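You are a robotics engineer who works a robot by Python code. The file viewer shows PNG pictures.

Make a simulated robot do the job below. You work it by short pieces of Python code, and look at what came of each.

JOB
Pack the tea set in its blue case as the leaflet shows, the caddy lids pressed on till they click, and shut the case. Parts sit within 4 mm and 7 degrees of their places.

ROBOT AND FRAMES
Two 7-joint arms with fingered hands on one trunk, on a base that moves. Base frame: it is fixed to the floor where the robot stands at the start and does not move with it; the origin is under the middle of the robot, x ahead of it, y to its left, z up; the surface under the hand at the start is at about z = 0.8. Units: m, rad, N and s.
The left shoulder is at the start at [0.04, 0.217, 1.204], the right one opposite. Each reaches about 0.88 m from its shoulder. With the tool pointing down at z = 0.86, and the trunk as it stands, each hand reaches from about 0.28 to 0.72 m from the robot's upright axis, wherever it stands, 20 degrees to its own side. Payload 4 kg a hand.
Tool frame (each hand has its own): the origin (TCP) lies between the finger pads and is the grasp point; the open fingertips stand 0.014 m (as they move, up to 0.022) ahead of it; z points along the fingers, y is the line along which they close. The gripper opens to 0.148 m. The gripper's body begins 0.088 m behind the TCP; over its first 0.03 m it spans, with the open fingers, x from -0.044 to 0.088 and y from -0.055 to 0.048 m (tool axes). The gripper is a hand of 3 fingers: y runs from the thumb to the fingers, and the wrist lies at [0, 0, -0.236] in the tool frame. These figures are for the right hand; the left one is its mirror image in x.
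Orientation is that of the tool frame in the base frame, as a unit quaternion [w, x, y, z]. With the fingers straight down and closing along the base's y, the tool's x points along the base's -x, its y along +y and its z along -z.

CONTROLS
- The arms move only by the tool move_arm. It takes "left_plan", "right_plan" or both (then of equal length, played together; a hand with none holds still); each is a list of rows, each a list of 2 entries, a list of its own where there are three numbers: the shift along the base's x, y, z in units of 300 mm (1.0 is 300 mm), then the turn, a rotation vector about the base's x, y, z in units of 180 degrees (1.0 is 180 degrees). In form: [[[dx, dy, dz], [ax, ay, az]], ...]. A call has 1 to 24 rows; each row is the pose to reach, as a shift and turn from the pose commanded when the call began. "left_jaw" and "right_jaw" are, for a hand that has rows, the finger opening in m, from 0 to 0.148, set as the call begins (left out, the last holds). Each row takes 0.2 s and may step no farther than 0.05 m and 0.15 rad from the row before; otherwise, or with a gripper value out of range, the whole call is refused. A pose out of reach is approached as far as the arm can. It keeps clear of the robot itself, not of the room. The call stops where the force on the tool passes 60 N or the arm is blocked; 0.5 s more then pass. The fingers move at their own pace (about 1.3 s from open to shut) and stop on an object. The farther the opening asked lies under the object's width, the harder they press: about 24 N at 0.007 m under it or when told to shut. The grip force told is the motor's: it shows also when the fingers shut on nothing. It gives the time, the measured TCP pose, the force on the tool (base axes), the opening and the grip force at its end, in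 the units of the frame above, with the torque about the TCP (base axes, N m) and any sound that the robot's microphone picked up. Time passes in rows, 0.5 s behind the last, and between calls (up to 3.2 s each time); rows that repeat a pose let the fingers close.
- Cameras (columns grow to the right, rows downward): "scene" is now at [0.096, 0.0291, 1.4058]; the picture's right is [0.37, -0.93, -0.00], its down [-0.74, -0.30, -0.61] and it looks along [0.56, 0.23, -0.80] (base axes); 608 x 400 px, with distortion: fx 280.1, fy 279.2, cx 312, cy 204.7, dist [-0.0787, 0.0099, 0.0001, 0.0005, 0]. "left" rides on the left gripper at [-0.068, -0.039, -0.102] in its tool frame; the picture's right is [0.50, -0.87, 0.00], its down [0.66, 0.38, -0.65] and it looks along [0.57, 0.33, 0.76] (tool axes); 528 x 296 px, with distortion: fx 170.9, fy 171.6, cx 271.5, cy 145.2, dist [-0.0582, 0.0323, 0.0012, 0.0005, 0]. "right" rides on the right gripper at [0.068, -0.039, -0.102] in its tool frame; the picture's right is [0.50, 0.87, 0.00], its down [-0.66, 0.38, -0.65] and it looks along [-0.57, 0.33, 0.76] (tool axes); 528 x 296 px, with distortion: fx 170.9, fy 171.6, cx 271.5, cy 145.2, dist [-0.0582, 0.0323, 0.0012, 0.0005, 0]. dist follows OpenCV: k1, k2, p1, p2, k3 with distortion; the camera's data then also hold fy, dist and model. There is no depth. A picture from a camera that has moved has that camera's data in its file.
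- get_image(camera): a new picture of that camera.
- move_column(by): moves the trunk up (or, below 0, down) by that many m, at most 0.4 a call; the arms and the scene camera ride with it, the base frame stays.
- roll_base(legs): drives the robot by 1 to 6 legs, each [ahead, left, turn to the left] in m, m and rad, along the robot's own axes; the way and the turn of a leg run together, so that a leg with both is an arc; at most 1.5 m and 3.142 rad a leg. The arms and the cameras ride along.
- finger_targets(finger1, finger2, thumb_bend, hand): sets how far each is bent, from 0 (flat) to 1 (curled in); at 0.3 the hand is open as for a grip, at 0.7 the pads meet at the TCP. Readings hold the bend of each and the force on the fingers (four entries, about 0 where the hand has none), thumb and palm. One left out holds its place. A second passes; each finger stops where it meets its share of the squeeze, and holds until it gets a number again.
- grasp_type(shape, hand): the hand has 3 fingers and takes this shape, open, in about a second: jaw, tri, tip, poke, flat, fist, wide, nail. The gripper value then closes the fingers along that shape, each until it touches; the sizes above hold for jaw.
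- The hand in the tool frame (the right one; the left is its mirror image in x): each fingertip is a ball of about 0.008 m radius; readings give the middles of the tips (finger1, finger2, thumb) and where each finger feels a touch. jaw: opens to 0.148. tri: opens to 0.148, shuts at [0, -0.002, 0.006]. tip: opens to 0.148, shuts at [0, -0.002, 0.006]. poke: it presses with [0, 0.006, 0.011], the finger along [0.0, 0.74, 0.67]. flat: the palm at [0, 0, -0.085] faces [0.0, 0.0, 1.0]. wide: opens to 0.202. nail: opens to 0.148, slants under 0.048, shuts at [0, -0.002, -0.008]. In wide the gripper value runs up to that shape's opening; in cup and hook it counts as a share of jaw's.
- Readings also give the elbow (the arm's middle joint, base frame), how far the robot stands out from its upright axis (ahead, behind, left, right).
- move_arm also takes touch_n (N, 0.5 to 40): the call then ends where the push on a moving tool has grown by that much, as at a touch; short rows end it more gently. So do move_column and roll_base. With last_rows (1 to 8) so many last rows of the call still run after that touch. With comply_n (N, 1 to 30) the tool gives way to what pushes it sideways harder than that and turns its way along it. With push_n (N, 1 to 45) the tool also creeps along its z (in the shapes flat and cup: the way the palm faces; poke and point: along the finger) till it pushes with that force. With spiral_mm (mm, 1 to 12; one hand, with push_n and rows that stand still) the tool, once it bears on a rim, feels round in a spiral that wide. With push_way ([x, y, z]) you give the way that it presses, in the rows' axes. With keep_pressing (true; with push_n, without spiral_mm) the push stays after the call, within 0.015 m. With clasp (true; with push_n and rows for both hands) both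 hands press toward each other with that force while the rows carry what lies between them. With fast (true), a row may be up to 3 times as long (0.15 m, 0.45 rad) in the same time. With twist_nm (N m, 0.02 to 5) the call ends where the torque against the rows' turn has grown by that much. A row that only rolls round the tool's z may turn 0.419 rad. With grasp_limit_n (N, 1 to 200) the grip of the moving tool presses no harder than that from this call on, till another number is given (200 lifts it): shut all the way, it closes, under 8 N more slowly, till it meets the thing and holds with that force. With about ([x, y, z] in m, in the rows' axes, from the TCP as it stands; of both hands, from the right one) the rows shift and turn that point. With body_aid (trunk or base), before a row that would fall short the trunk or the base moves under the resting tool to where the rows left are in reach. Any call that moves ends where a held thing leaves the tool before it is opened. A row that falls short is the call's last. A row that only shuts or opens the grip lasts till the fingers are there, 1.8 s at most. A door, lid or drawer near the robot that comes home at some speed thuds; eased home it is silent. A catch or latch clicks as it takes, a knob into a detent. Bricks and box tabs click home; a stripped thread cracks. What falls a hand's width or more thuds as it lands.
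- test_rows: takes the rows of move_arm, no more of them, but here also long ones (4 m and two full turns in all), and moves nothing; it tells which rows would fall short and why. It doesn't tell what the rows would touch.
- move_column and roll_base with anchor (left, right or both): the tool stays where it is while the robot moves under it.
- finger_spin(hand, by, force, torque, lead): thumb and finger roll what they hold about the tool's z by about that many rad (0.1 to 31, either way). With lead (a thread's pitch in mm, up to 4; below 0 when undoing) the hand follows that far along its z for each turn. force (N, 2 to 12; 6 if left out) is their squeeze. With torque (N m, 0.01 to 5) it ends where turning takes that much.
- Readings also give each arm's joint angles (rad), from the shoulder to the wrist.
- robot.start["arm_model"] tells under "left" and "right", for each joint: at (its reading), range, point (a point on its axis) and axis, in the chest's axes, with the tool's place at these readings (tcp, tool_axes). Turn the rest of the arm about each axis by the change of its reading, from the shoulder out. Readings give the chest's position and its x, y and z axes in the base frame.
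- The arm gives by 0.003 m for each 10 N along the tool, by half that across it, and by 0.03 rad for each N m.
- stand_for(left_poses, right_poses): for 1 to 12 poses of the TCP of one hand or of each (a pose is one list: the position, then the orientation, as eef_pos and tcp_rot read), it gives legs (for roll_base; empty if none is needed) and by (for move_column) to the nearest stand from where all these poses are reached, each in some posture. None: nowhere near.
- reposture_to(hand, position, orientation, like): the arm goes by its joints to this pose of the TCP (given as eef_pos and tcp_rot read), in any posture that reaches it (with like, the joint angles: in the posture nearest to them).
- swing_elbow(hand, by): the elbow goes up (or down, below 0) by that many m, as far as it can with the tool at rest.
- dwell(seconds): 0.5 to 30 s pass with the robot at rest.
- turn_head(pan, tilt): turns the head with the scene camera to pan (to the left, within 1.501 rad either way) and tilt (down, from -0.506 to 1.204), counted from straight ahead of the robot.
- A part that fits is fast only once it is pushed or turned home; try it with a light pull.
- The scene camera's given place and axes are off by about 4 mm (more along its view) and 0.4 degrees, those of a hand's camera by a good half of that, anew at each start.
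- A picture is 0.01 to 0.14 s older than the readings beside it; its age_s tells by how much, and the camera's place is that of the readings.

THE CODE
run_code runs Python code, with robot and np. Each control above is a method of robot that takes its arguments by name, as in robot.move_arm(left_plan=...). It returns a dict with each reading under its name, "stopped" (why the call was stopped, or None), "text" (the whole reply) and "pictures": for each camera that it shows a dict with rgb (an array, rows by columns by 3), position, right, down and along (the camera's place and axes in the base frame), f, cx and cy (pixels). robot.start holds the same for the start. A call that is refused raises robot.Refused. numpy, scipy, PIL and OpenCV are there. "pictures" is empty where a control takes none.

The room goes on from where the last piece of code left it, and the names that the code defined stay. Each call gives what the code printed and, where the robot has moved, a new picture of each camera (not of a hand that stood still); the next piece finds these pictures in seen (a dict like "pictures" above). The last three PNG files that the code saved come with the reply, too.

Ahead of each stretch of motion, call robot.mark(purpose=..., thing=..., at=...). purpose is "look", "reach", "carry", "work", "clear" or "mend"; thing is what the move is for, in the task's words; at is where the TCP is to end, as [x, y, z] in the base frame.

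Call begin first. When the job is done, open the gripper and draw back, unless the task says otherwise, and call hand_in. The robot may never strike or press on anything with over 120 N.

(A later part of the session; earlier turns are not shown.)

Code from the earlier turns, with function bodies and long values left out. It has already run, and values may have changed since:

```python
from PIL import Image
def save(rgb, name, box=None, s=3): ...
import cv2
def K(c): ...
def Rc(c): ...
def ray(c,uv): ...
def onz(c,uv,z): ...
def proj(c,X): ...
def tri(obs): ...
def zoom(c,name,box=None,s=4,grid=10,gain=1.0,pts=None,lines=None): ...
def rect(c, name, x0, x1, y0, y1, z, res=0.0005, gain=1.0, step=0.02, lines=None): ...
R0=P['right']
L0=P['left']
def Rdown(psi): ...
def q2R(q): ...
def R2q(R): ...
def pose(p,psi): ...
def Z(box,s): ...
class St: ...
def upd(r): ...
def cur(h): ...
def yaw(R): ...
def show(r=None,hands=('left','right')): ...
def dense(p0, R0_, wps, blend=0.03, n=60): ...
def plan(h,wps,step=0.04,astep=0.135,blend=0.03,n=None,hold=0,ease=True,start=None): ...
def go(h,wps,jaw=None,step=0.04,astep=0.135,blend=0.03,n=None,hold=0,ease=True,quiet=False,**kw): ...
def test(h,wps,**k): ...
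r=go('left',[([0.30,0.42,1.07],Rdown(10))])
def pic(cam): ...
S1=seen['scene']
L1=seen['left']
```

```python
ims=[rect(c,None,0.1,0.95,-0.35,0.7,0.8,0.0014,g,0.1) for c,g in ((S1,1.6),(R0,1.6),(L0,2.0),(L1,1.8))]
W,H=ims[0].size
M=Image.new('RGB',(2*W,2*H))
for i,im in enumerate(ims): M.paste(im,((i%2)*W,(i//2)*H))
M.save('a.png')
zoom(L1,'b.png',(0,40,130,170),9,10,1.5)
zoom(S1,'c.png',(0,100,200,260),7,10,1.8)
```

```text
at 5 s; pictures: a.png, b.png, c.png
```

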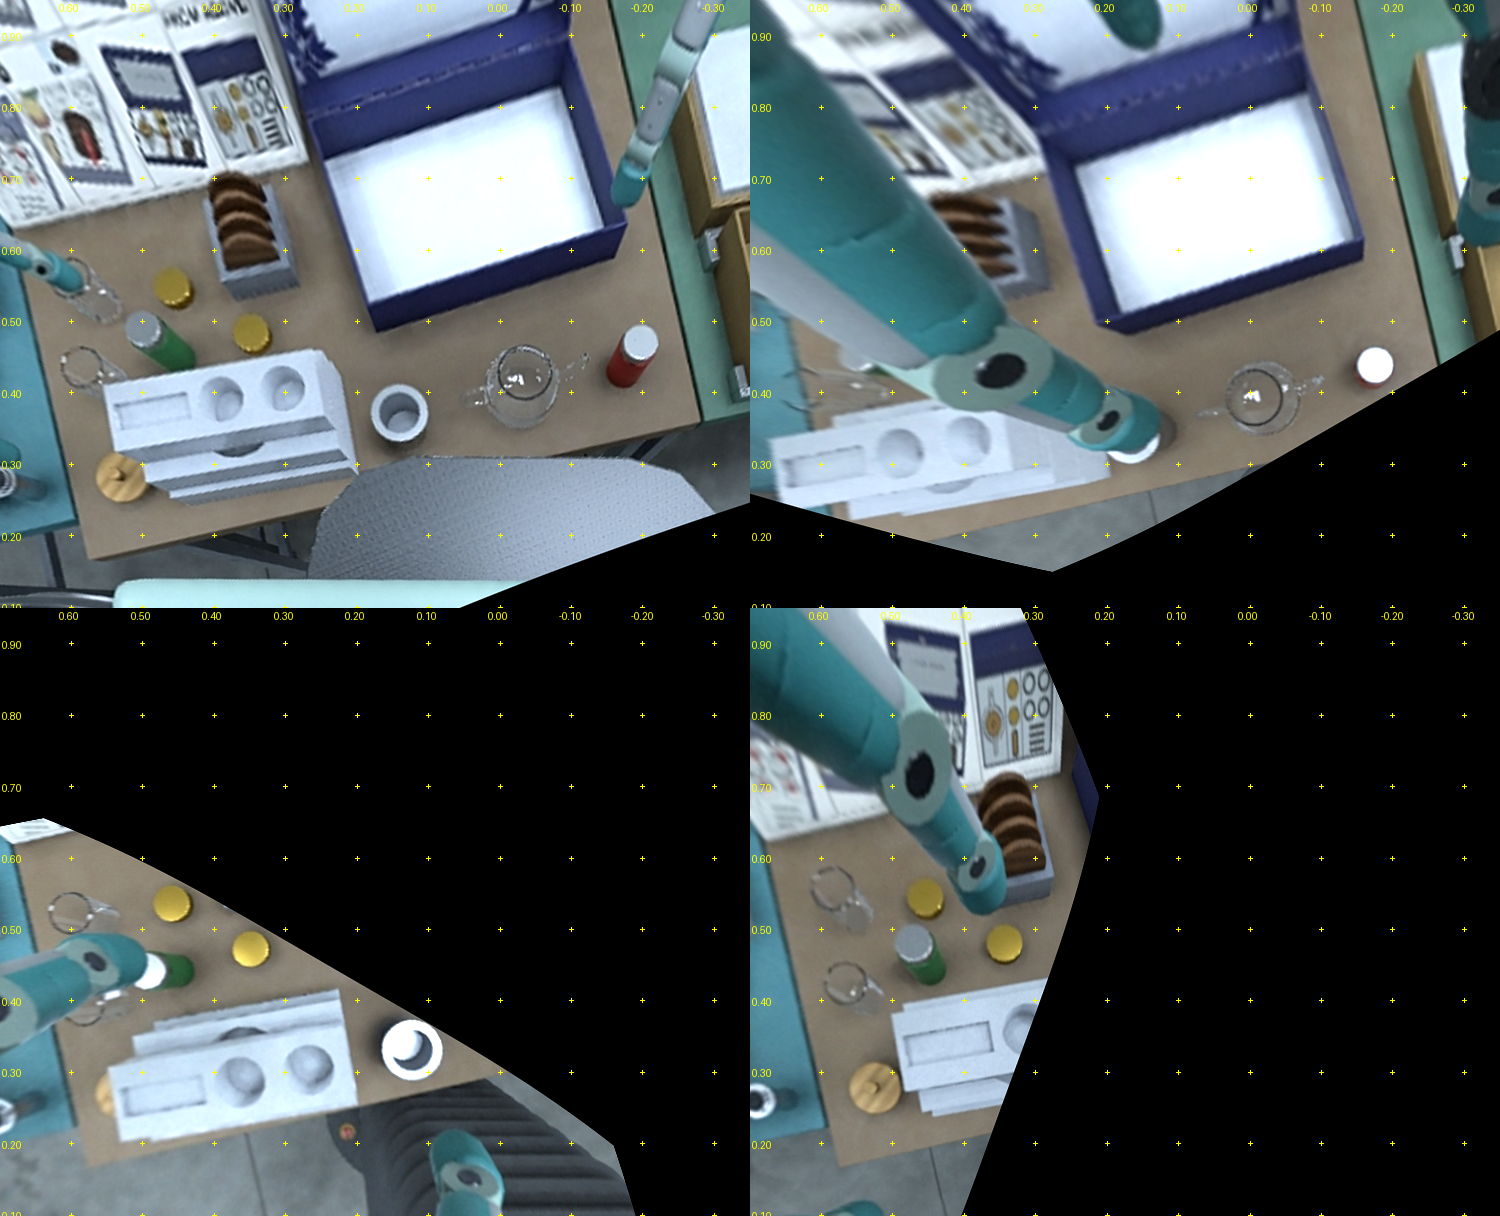

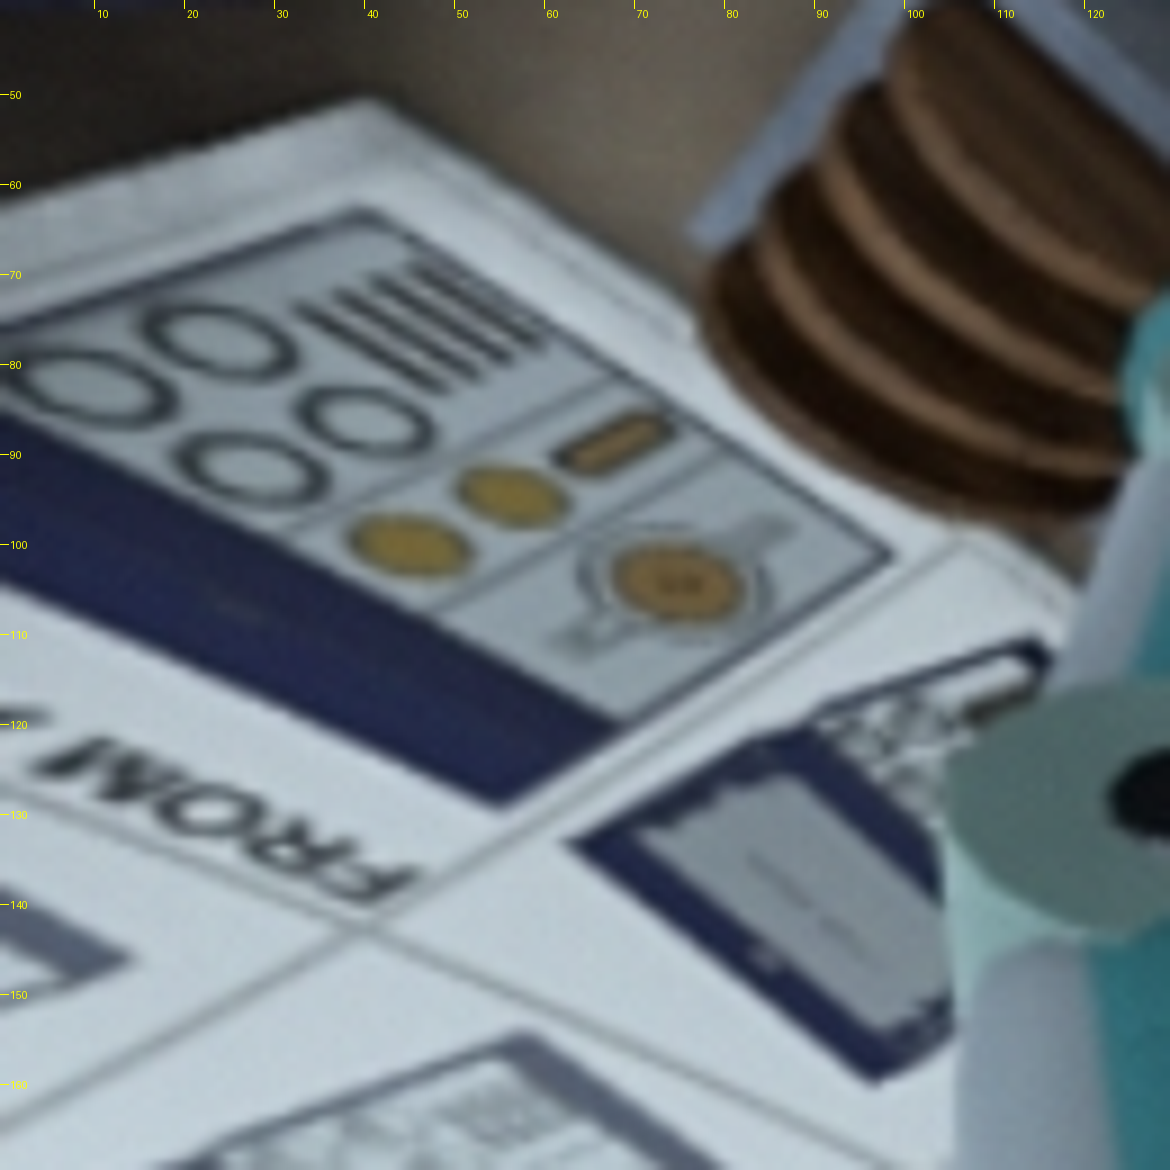

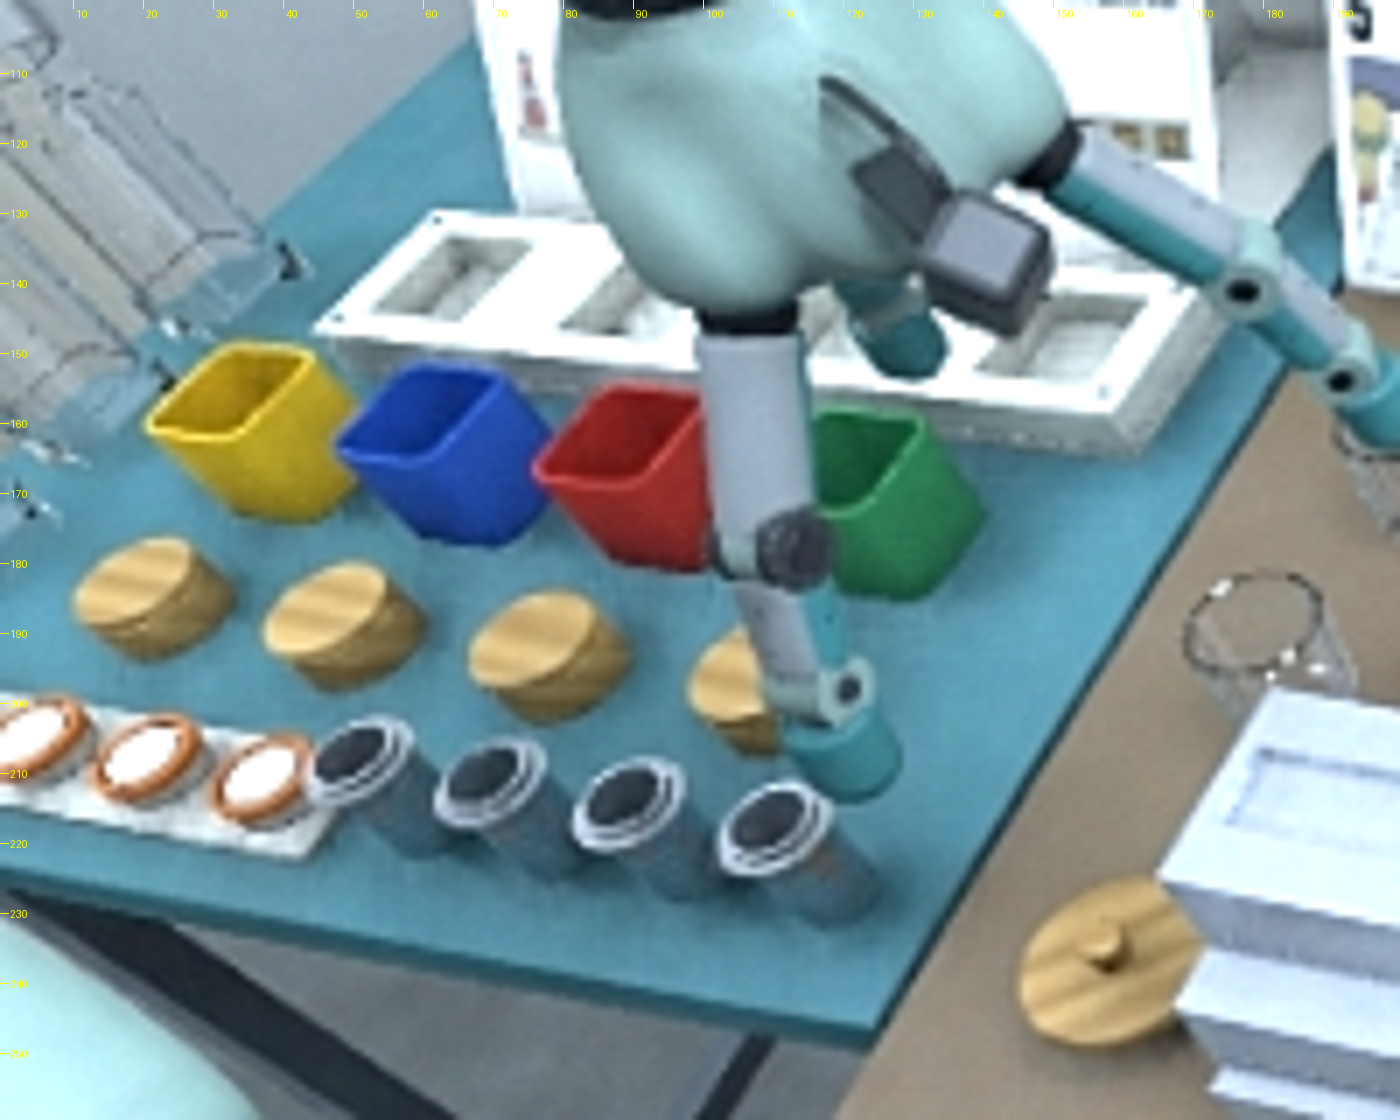

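```python
zoom(L0,'a.png',(0,190,528,296),3,20,2.5)
zoom(L1,'b.png',(400,150,528,296),8,10,2.0)
R1=pic('right')
zoom(R1,'c.png',None,3,20,1.5)
for nm,c,uv in (('L0 cream',L0,(60,280)),('L1 cream',L1,(470,285)),('L0 brown',L0,(320,230)),('L0 brown2',L0,(440,280)),('L1 stool',L1,(500,226))):
    d=ray(c,uv)[0]; print(nm,d,'heading',np.degrees(np.arctan2(d[1],d[0])))
```

```text
L0 cream [-0.263   0.9538 -0.1455] heading 105.41340570384595
L1 cream [-0.3749  0.9162 -0.1415] heading 112.25288957283988
L0 brown [-0.8996  0.2319 -0.3702] heading 165.54171739461083
L0 brown2 [-0.9786 -0.1439 -0.147 ] heading -171.6322519085832
L1 stool [-0.5209  0.8098 -0.27  ] heading 122.75264711195375
at 5 s; pictures: a.png, b.png, c.png
```

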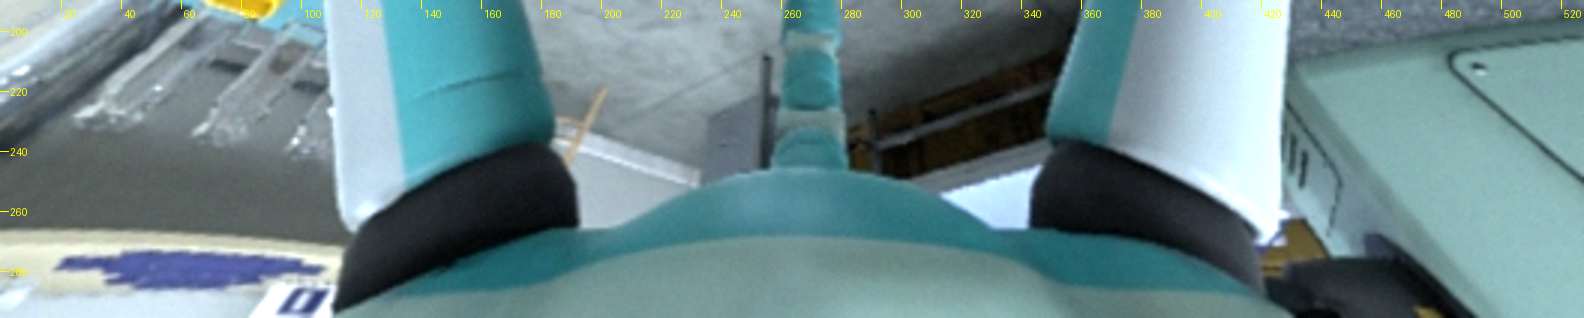

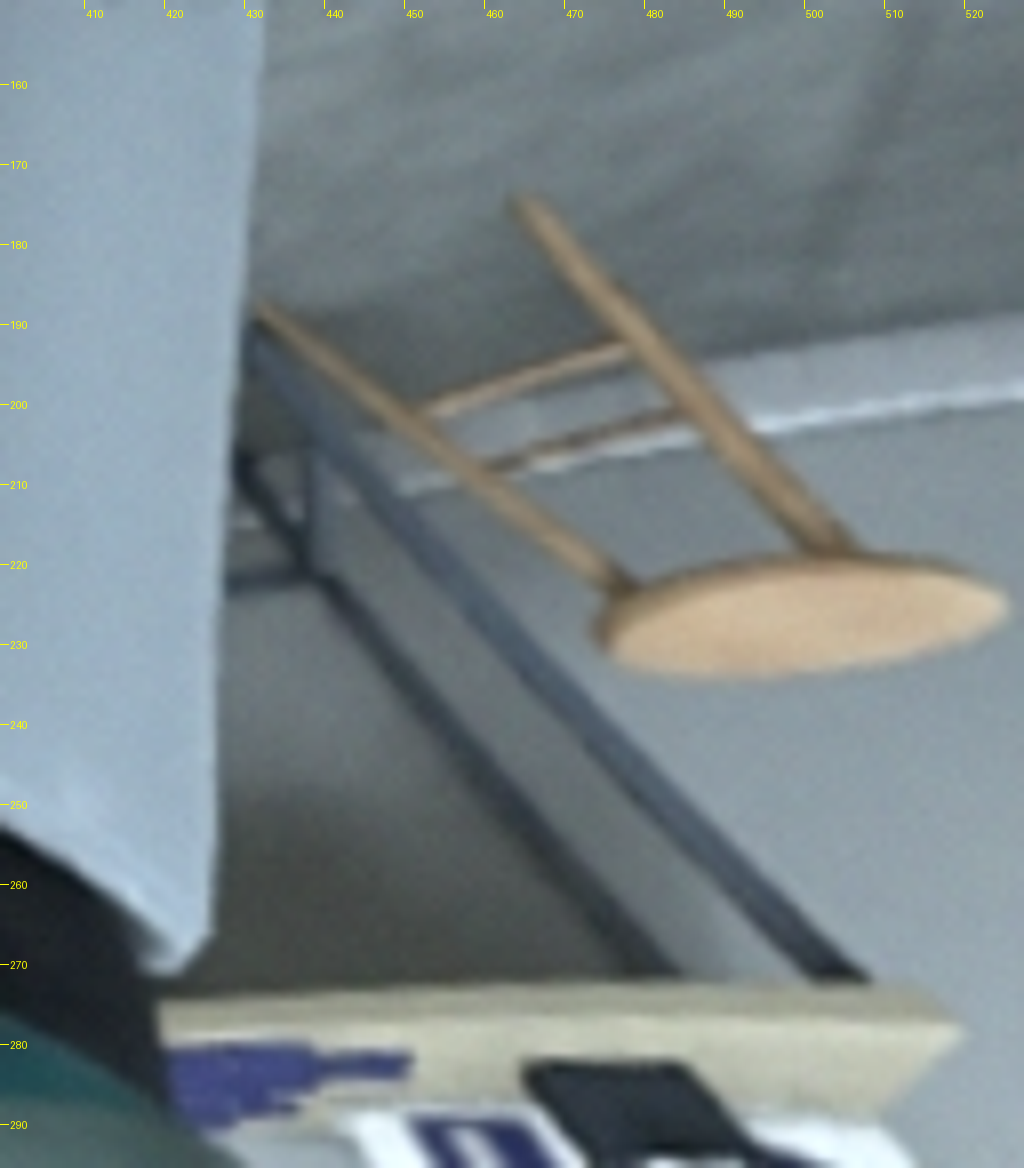

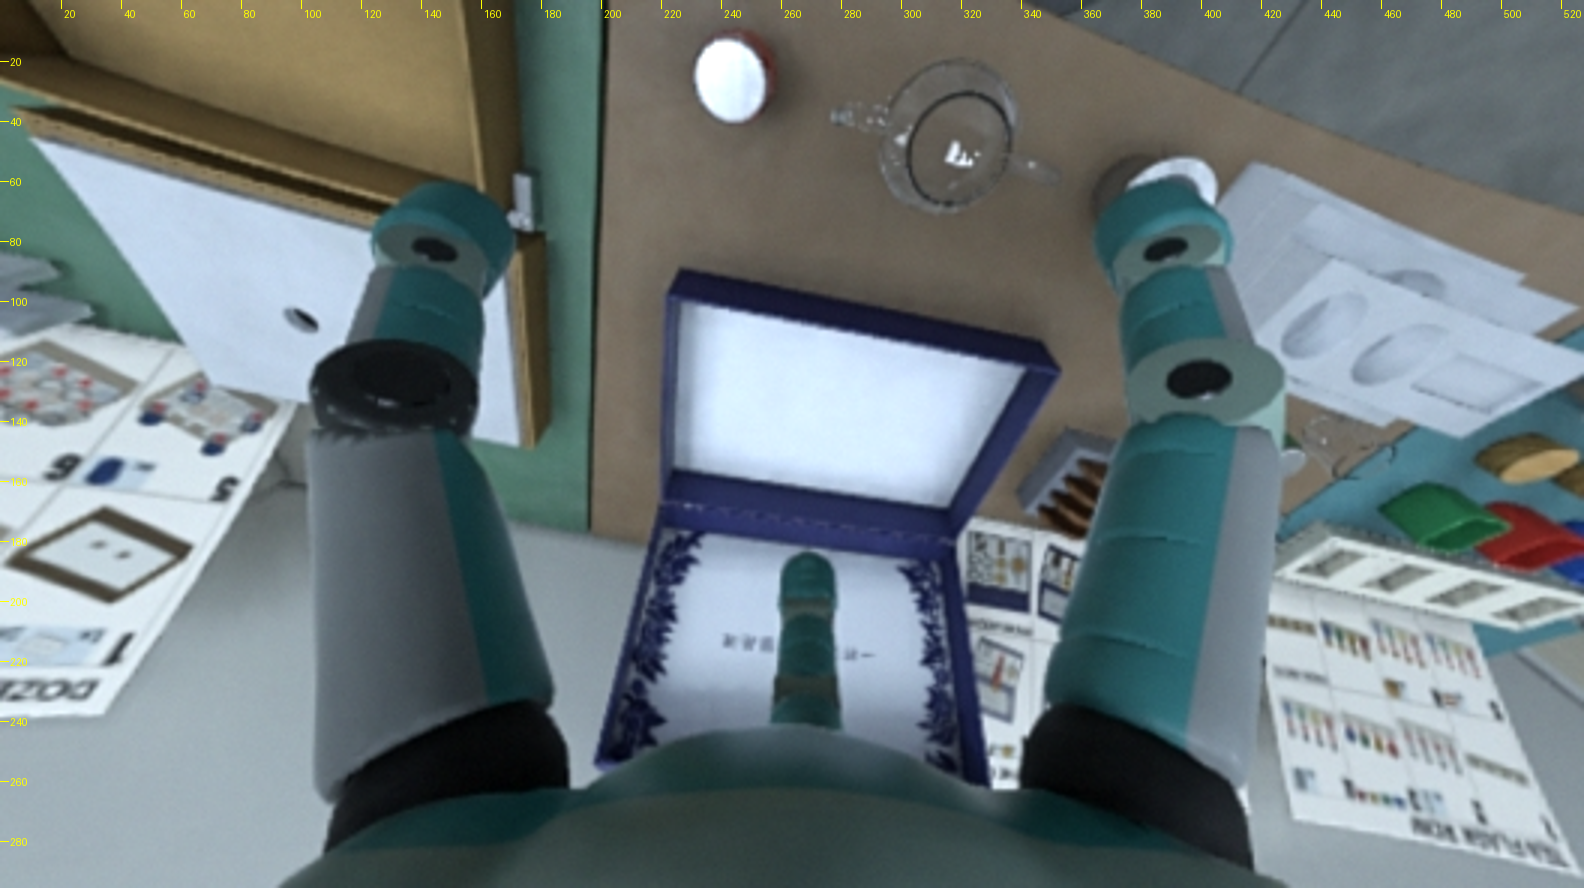

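```python
robot.mark(purpose="look",thing="the missing cups and scoop",at=[0.30,0.42,1.07])
r=upd(robot.turn_head(pan=-1.3,tilt=0.5)); show(r,())
S2=pic('scene')
zoom(S2,'a.png',None,2.6,20,1.3)
```

```text
t 6.7 stopped: None base [0.0009, -0.0061, 0.004] chest [0.0036, 0.0011, 1.2066]
at 7 s; pictures: scene, a.png
```

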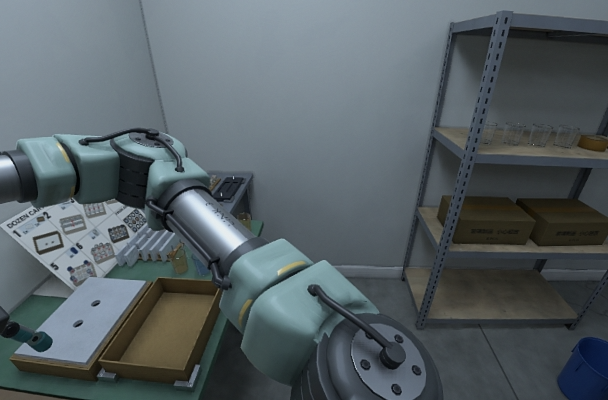

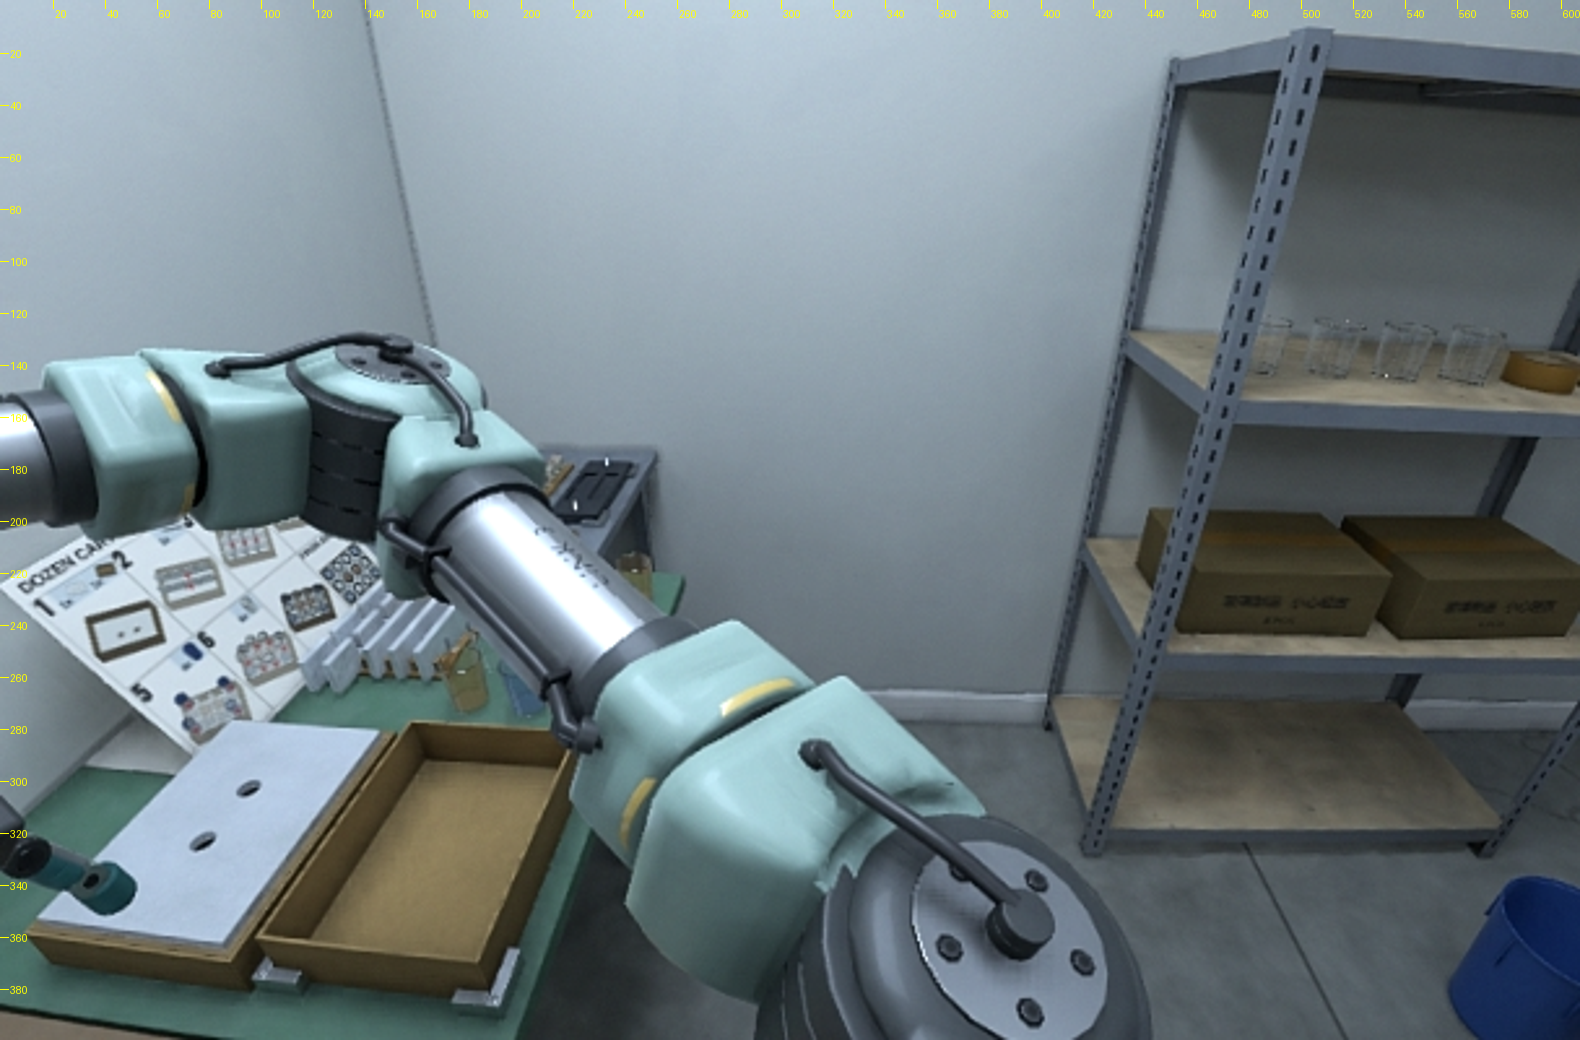

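```python
zoom(S2,'a.png',(160,150,280,290),8,10,1.6)
r=upd(robot.turn_head(pan=1.5,tilt=0.5)); show(r,())
S3=pic('scene')
zoom(S3,'b.png',None,2.6,20,1.3)
zoom(S2,'c.png',(460,100,608,180),8,10,1.8)
```

```text
t 9.6 stopped: None base [0.0009, -0.0061, 0.004] chest [0.0036, 0.0012, 1.2066]
at 10 s; pictures: scene, a.png, b.png, c.png
```

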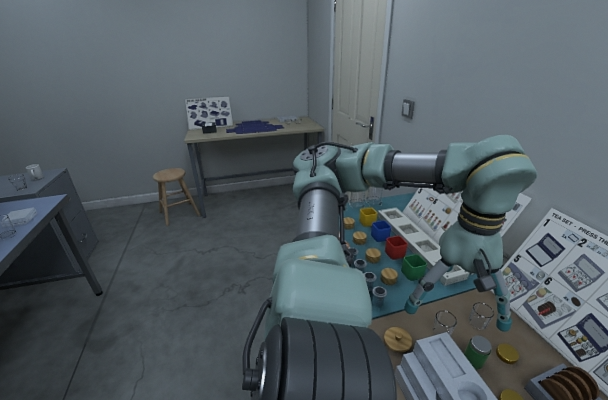

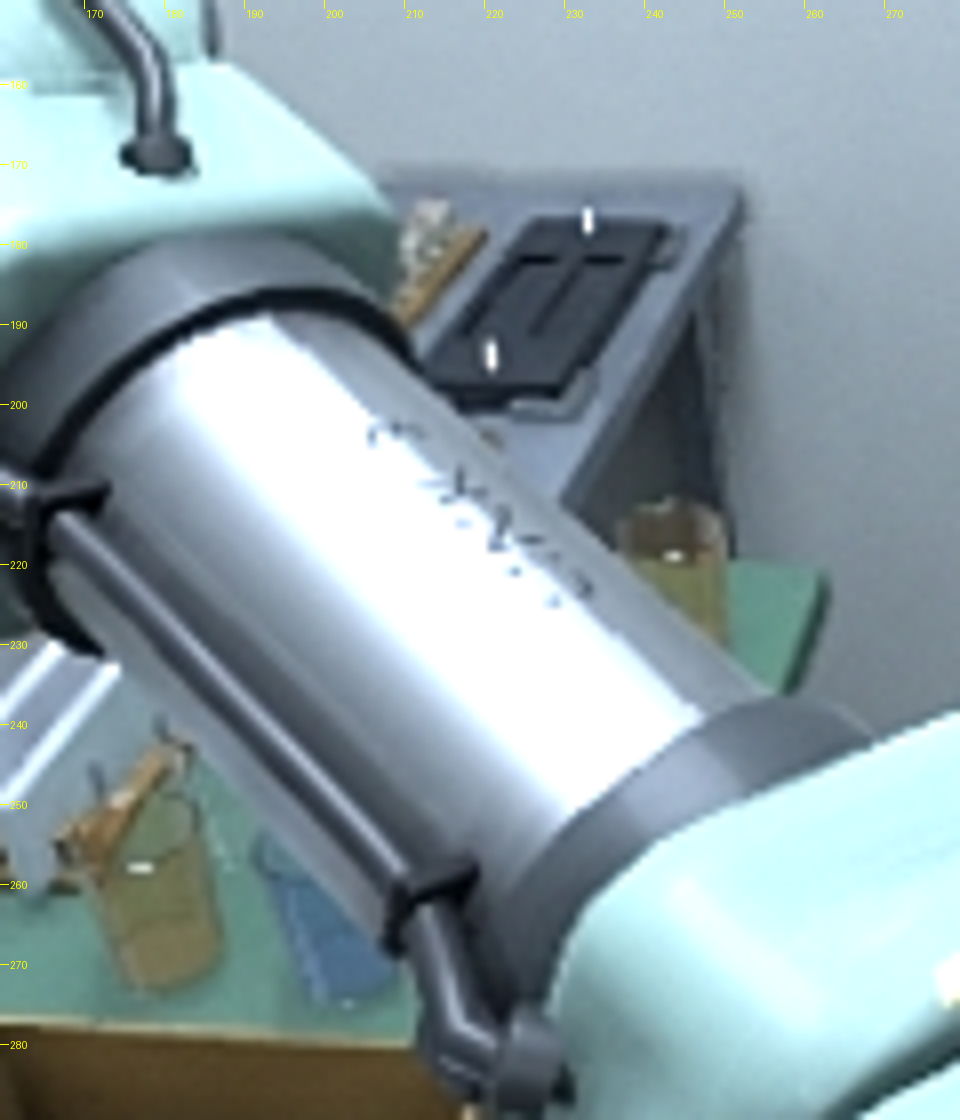

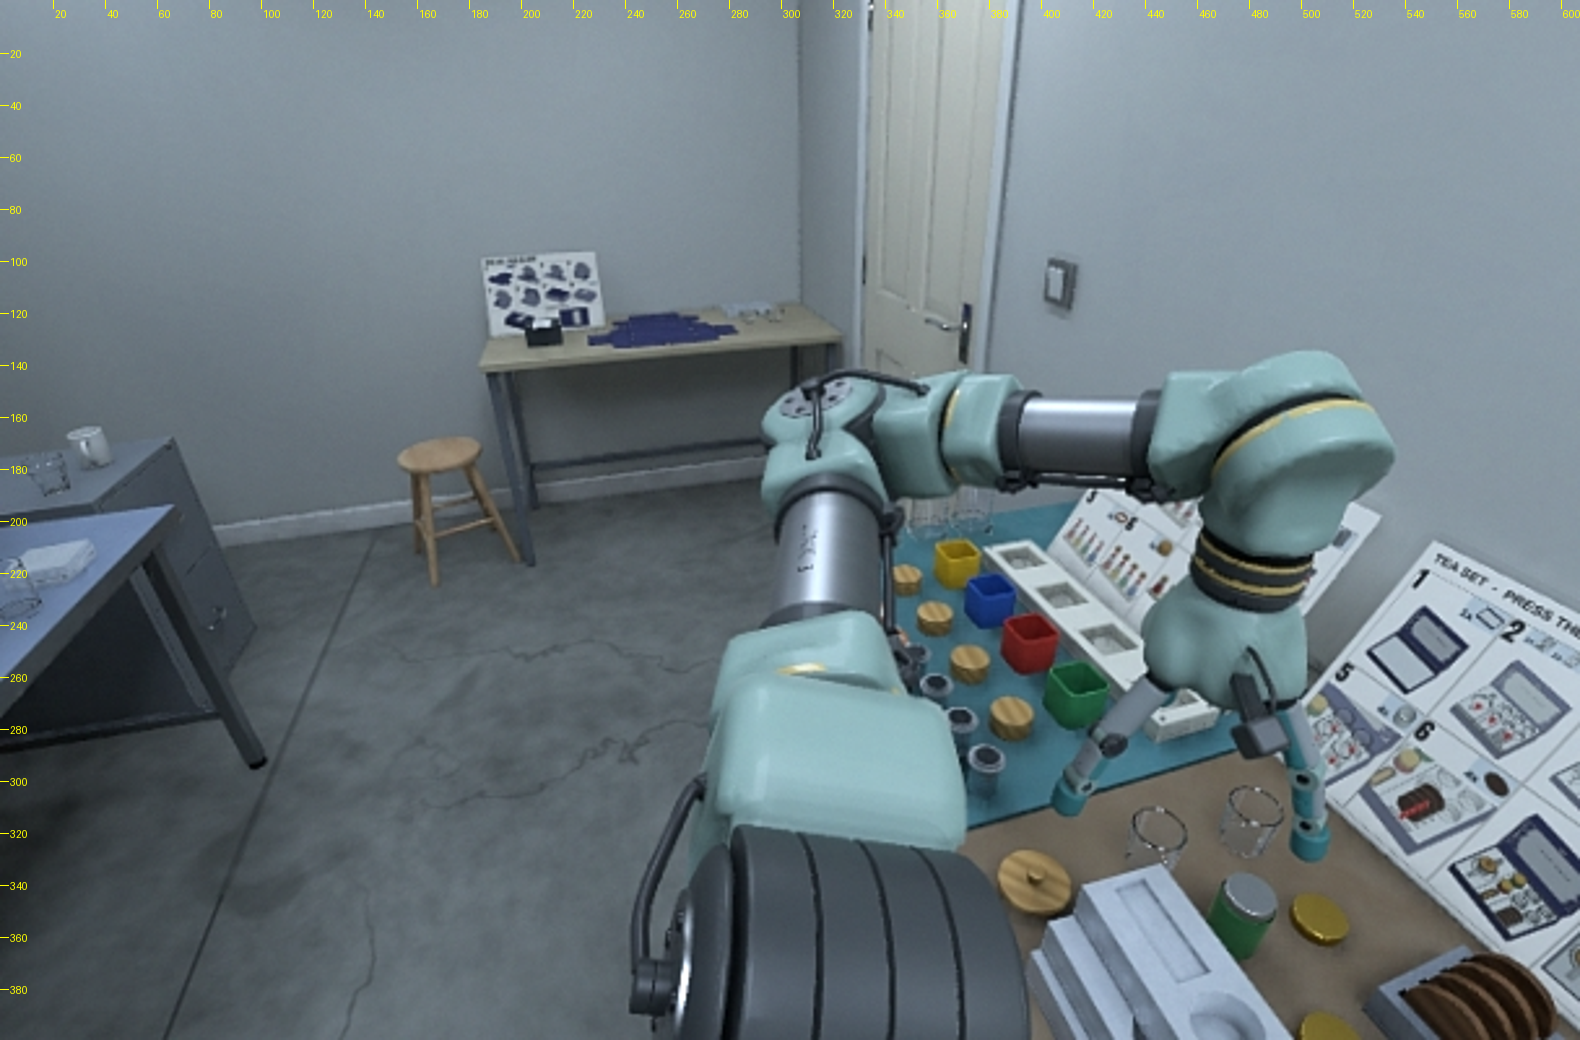

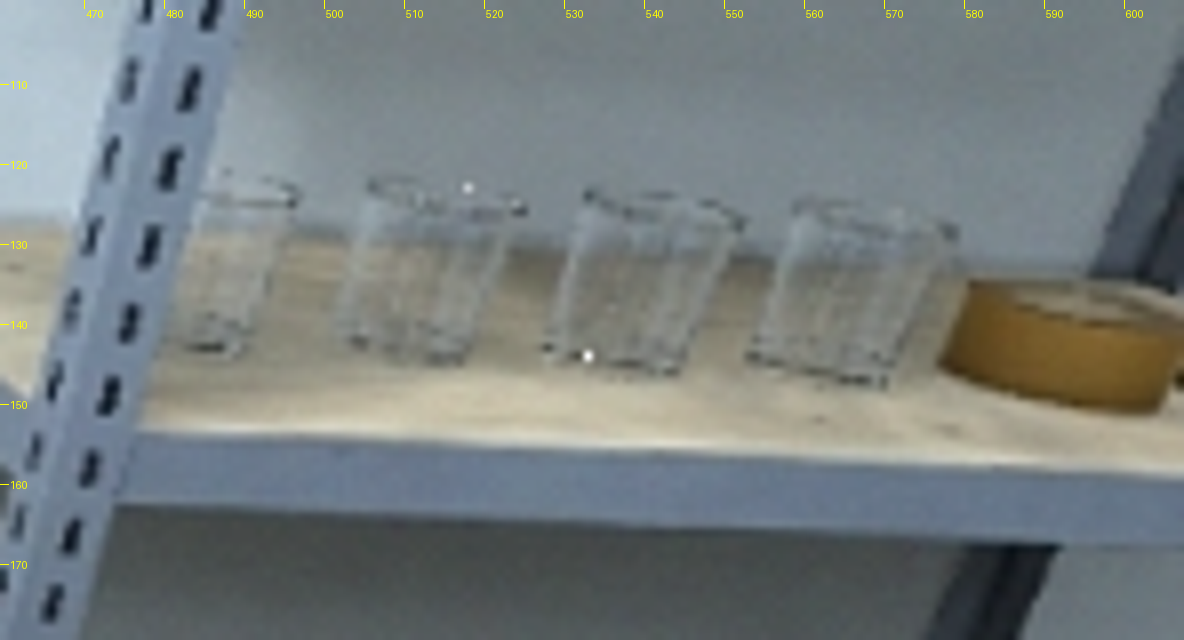

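```python
zoom(S3,'a.png',(0,150,110,300),8,10,1.8)
zoom(S3,'b.png',(470,200,608,400),6,10,1.3)
print('table foot',onz(S3,(99,294),0),'cabinet foot',onz(S3,(98,241),0))
for z in (0.75,0.8): print(z,'corner',onz(S3,(68,194),z),'glass',onz(S3,(8,233),z),onz(S3,(14,233),z),'cloth',onz(S3,(22,220),z),'cab glass',onz(S3,(21,188),z))
print('shelf foot',onz(S2,(420,328),0),onz(S2,(572,328),0))
zoom(S3,'c.png',(170,85,340,160),8,10,1.5)
```

```text
table foot [-1.3727  1.5341 -0.    ] cabinet foot [-1.7663  2.1942  0.    ]
0.75 corner [-1.3243  1.6089  0.75  ] glass [-1.3435  1.1935  0.75  ] [-1.3102  1.1918  0.75  ] cloth [-1.3727  1.3141  0.75  ] cab glass [-1.7417  1.7351  0.75  ]
0.8 corner [-1.2266  1.4998  0.8   ] glass [-1.2444  1.1143  0.8   ] [-1.2136  1.1127  0.8   ] cloth [-1.2715  1.2262  0.8   ] cab glass [-1.614   1.6168  0.8   ]
shelf foot [-0.2949 -1.3134  0.    ] [-1.2458 -1.5272 -0.    ]
at 10 s; pictures: a.png, b.png, c.png
```

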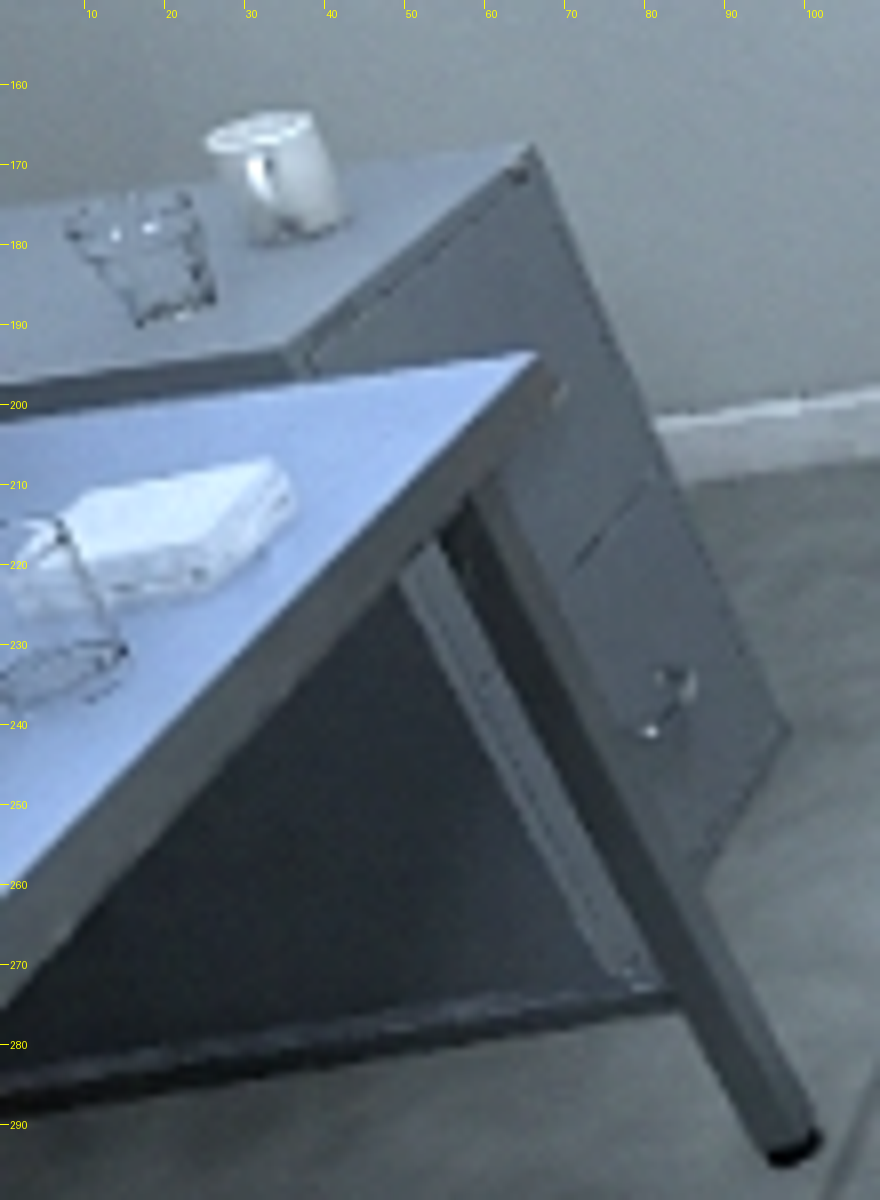

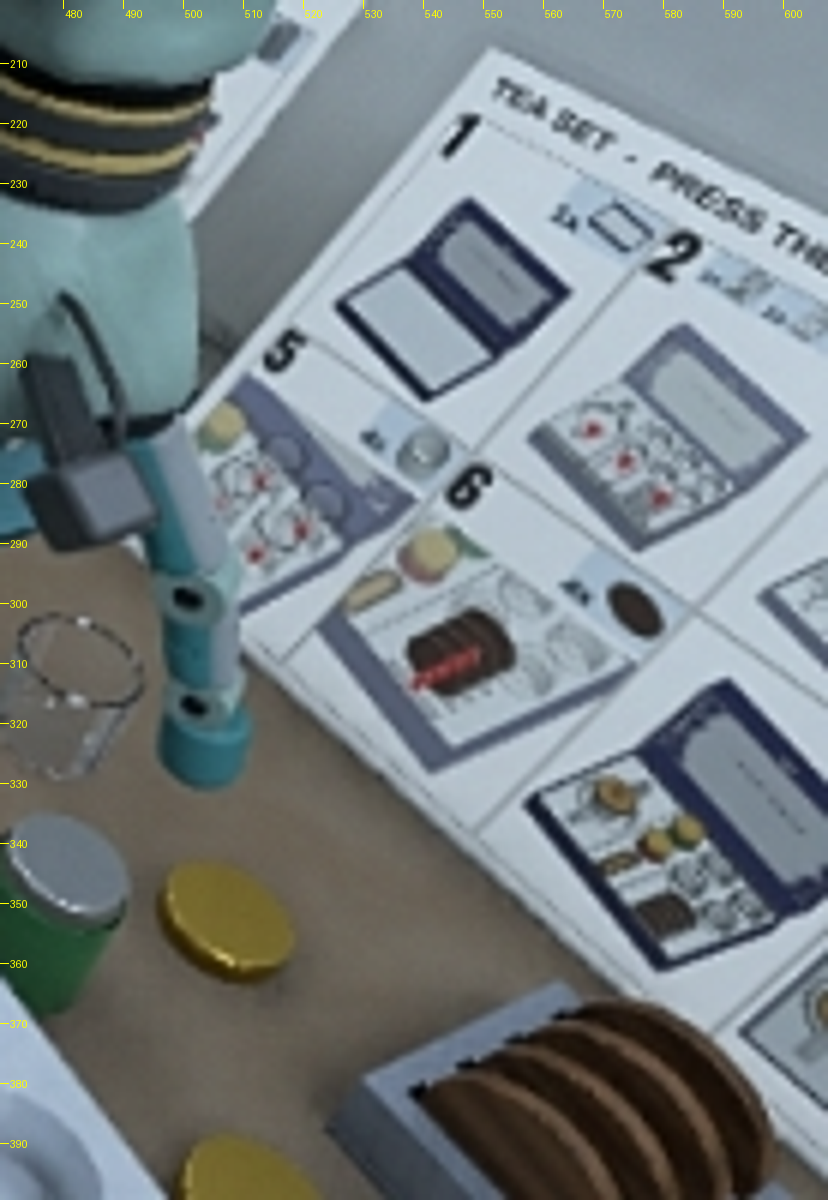

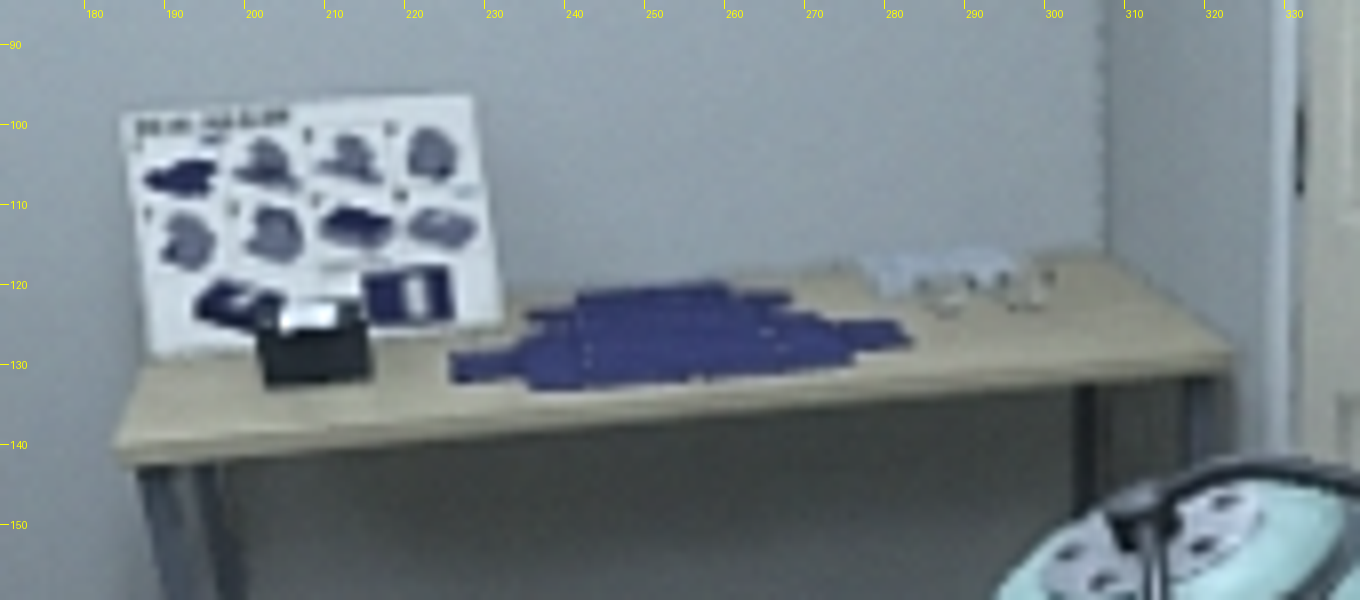

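```python
aL1=Z((150,60),8); aL0=Z((70,0),8); aS1=Z((130,130),7)
T={'cupA rim':[(S1,aS1(344,411)),(L1,aL1(774,544))],
'cupB rim':[(L0,aL0(320,534)),(L1,aL1(466,687)),(S3,Z((470,200),6)(79,662))],
'green top':[(S1,aS1(589,381)),(L1,aL1(470,352))],
'lid far':[(S1,aS1(742,310)),(L1,aL1(266,375)),(L0,aL0(578,180))],
'pot lid knob':[(S1,aS1(195,733)),(L1,aL1(1174,315))],
}
for k,o in T.items():
    X,e=tri(o); print(k,X,e)
def enh(c,box,name,s=5,k=6):
    g=np.asarray(c['rgb']).astype(np.float32)
    bl=cv2.medianBlur(np.asarray(c['rgb']).astype(np.uint8),21).astype(np.float32)
    o=np.clip(128+k*(cv2.GaussianBlur(g,(0,0),0.6)-bl),0,255)
    zoom({**c,'rgb':o.astype(np.uint8)},name,box,s,10)
enh(S1,(110,130,510,335),'a.png',3.8)
enh(L0,(70,0,230,130),'b.png',8)
enh(L1,(150,60,330,180),'c.png',8)
```

```text
cupA rim [0.3985 0.5253 0.8671] [array([-0.4,  0.3]), array([-0.6, -0. ])]
cupB rim [0.5125 0.546  0.8596] [array([-0. ,  0.1]), array([-0.1,  0.3]), array([-0. ,  0.3])]
green top [0.4468 0.4489 0.8639] [array([-0.3,  0.5]), array([-0.7,  0.2])]
lid far [0.535  0.4497 0.8157] [array([-0.8,  0.4]), array([-0.8,  0.2]), array([ 0.1, -0.7])]
pot lid knob [0.2795 0.5192 0.8236] [array([-0.3,  0.1]), array([-0.3, -0.1])]
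at 10 s; pictures: a.png, b.png, c.png
```

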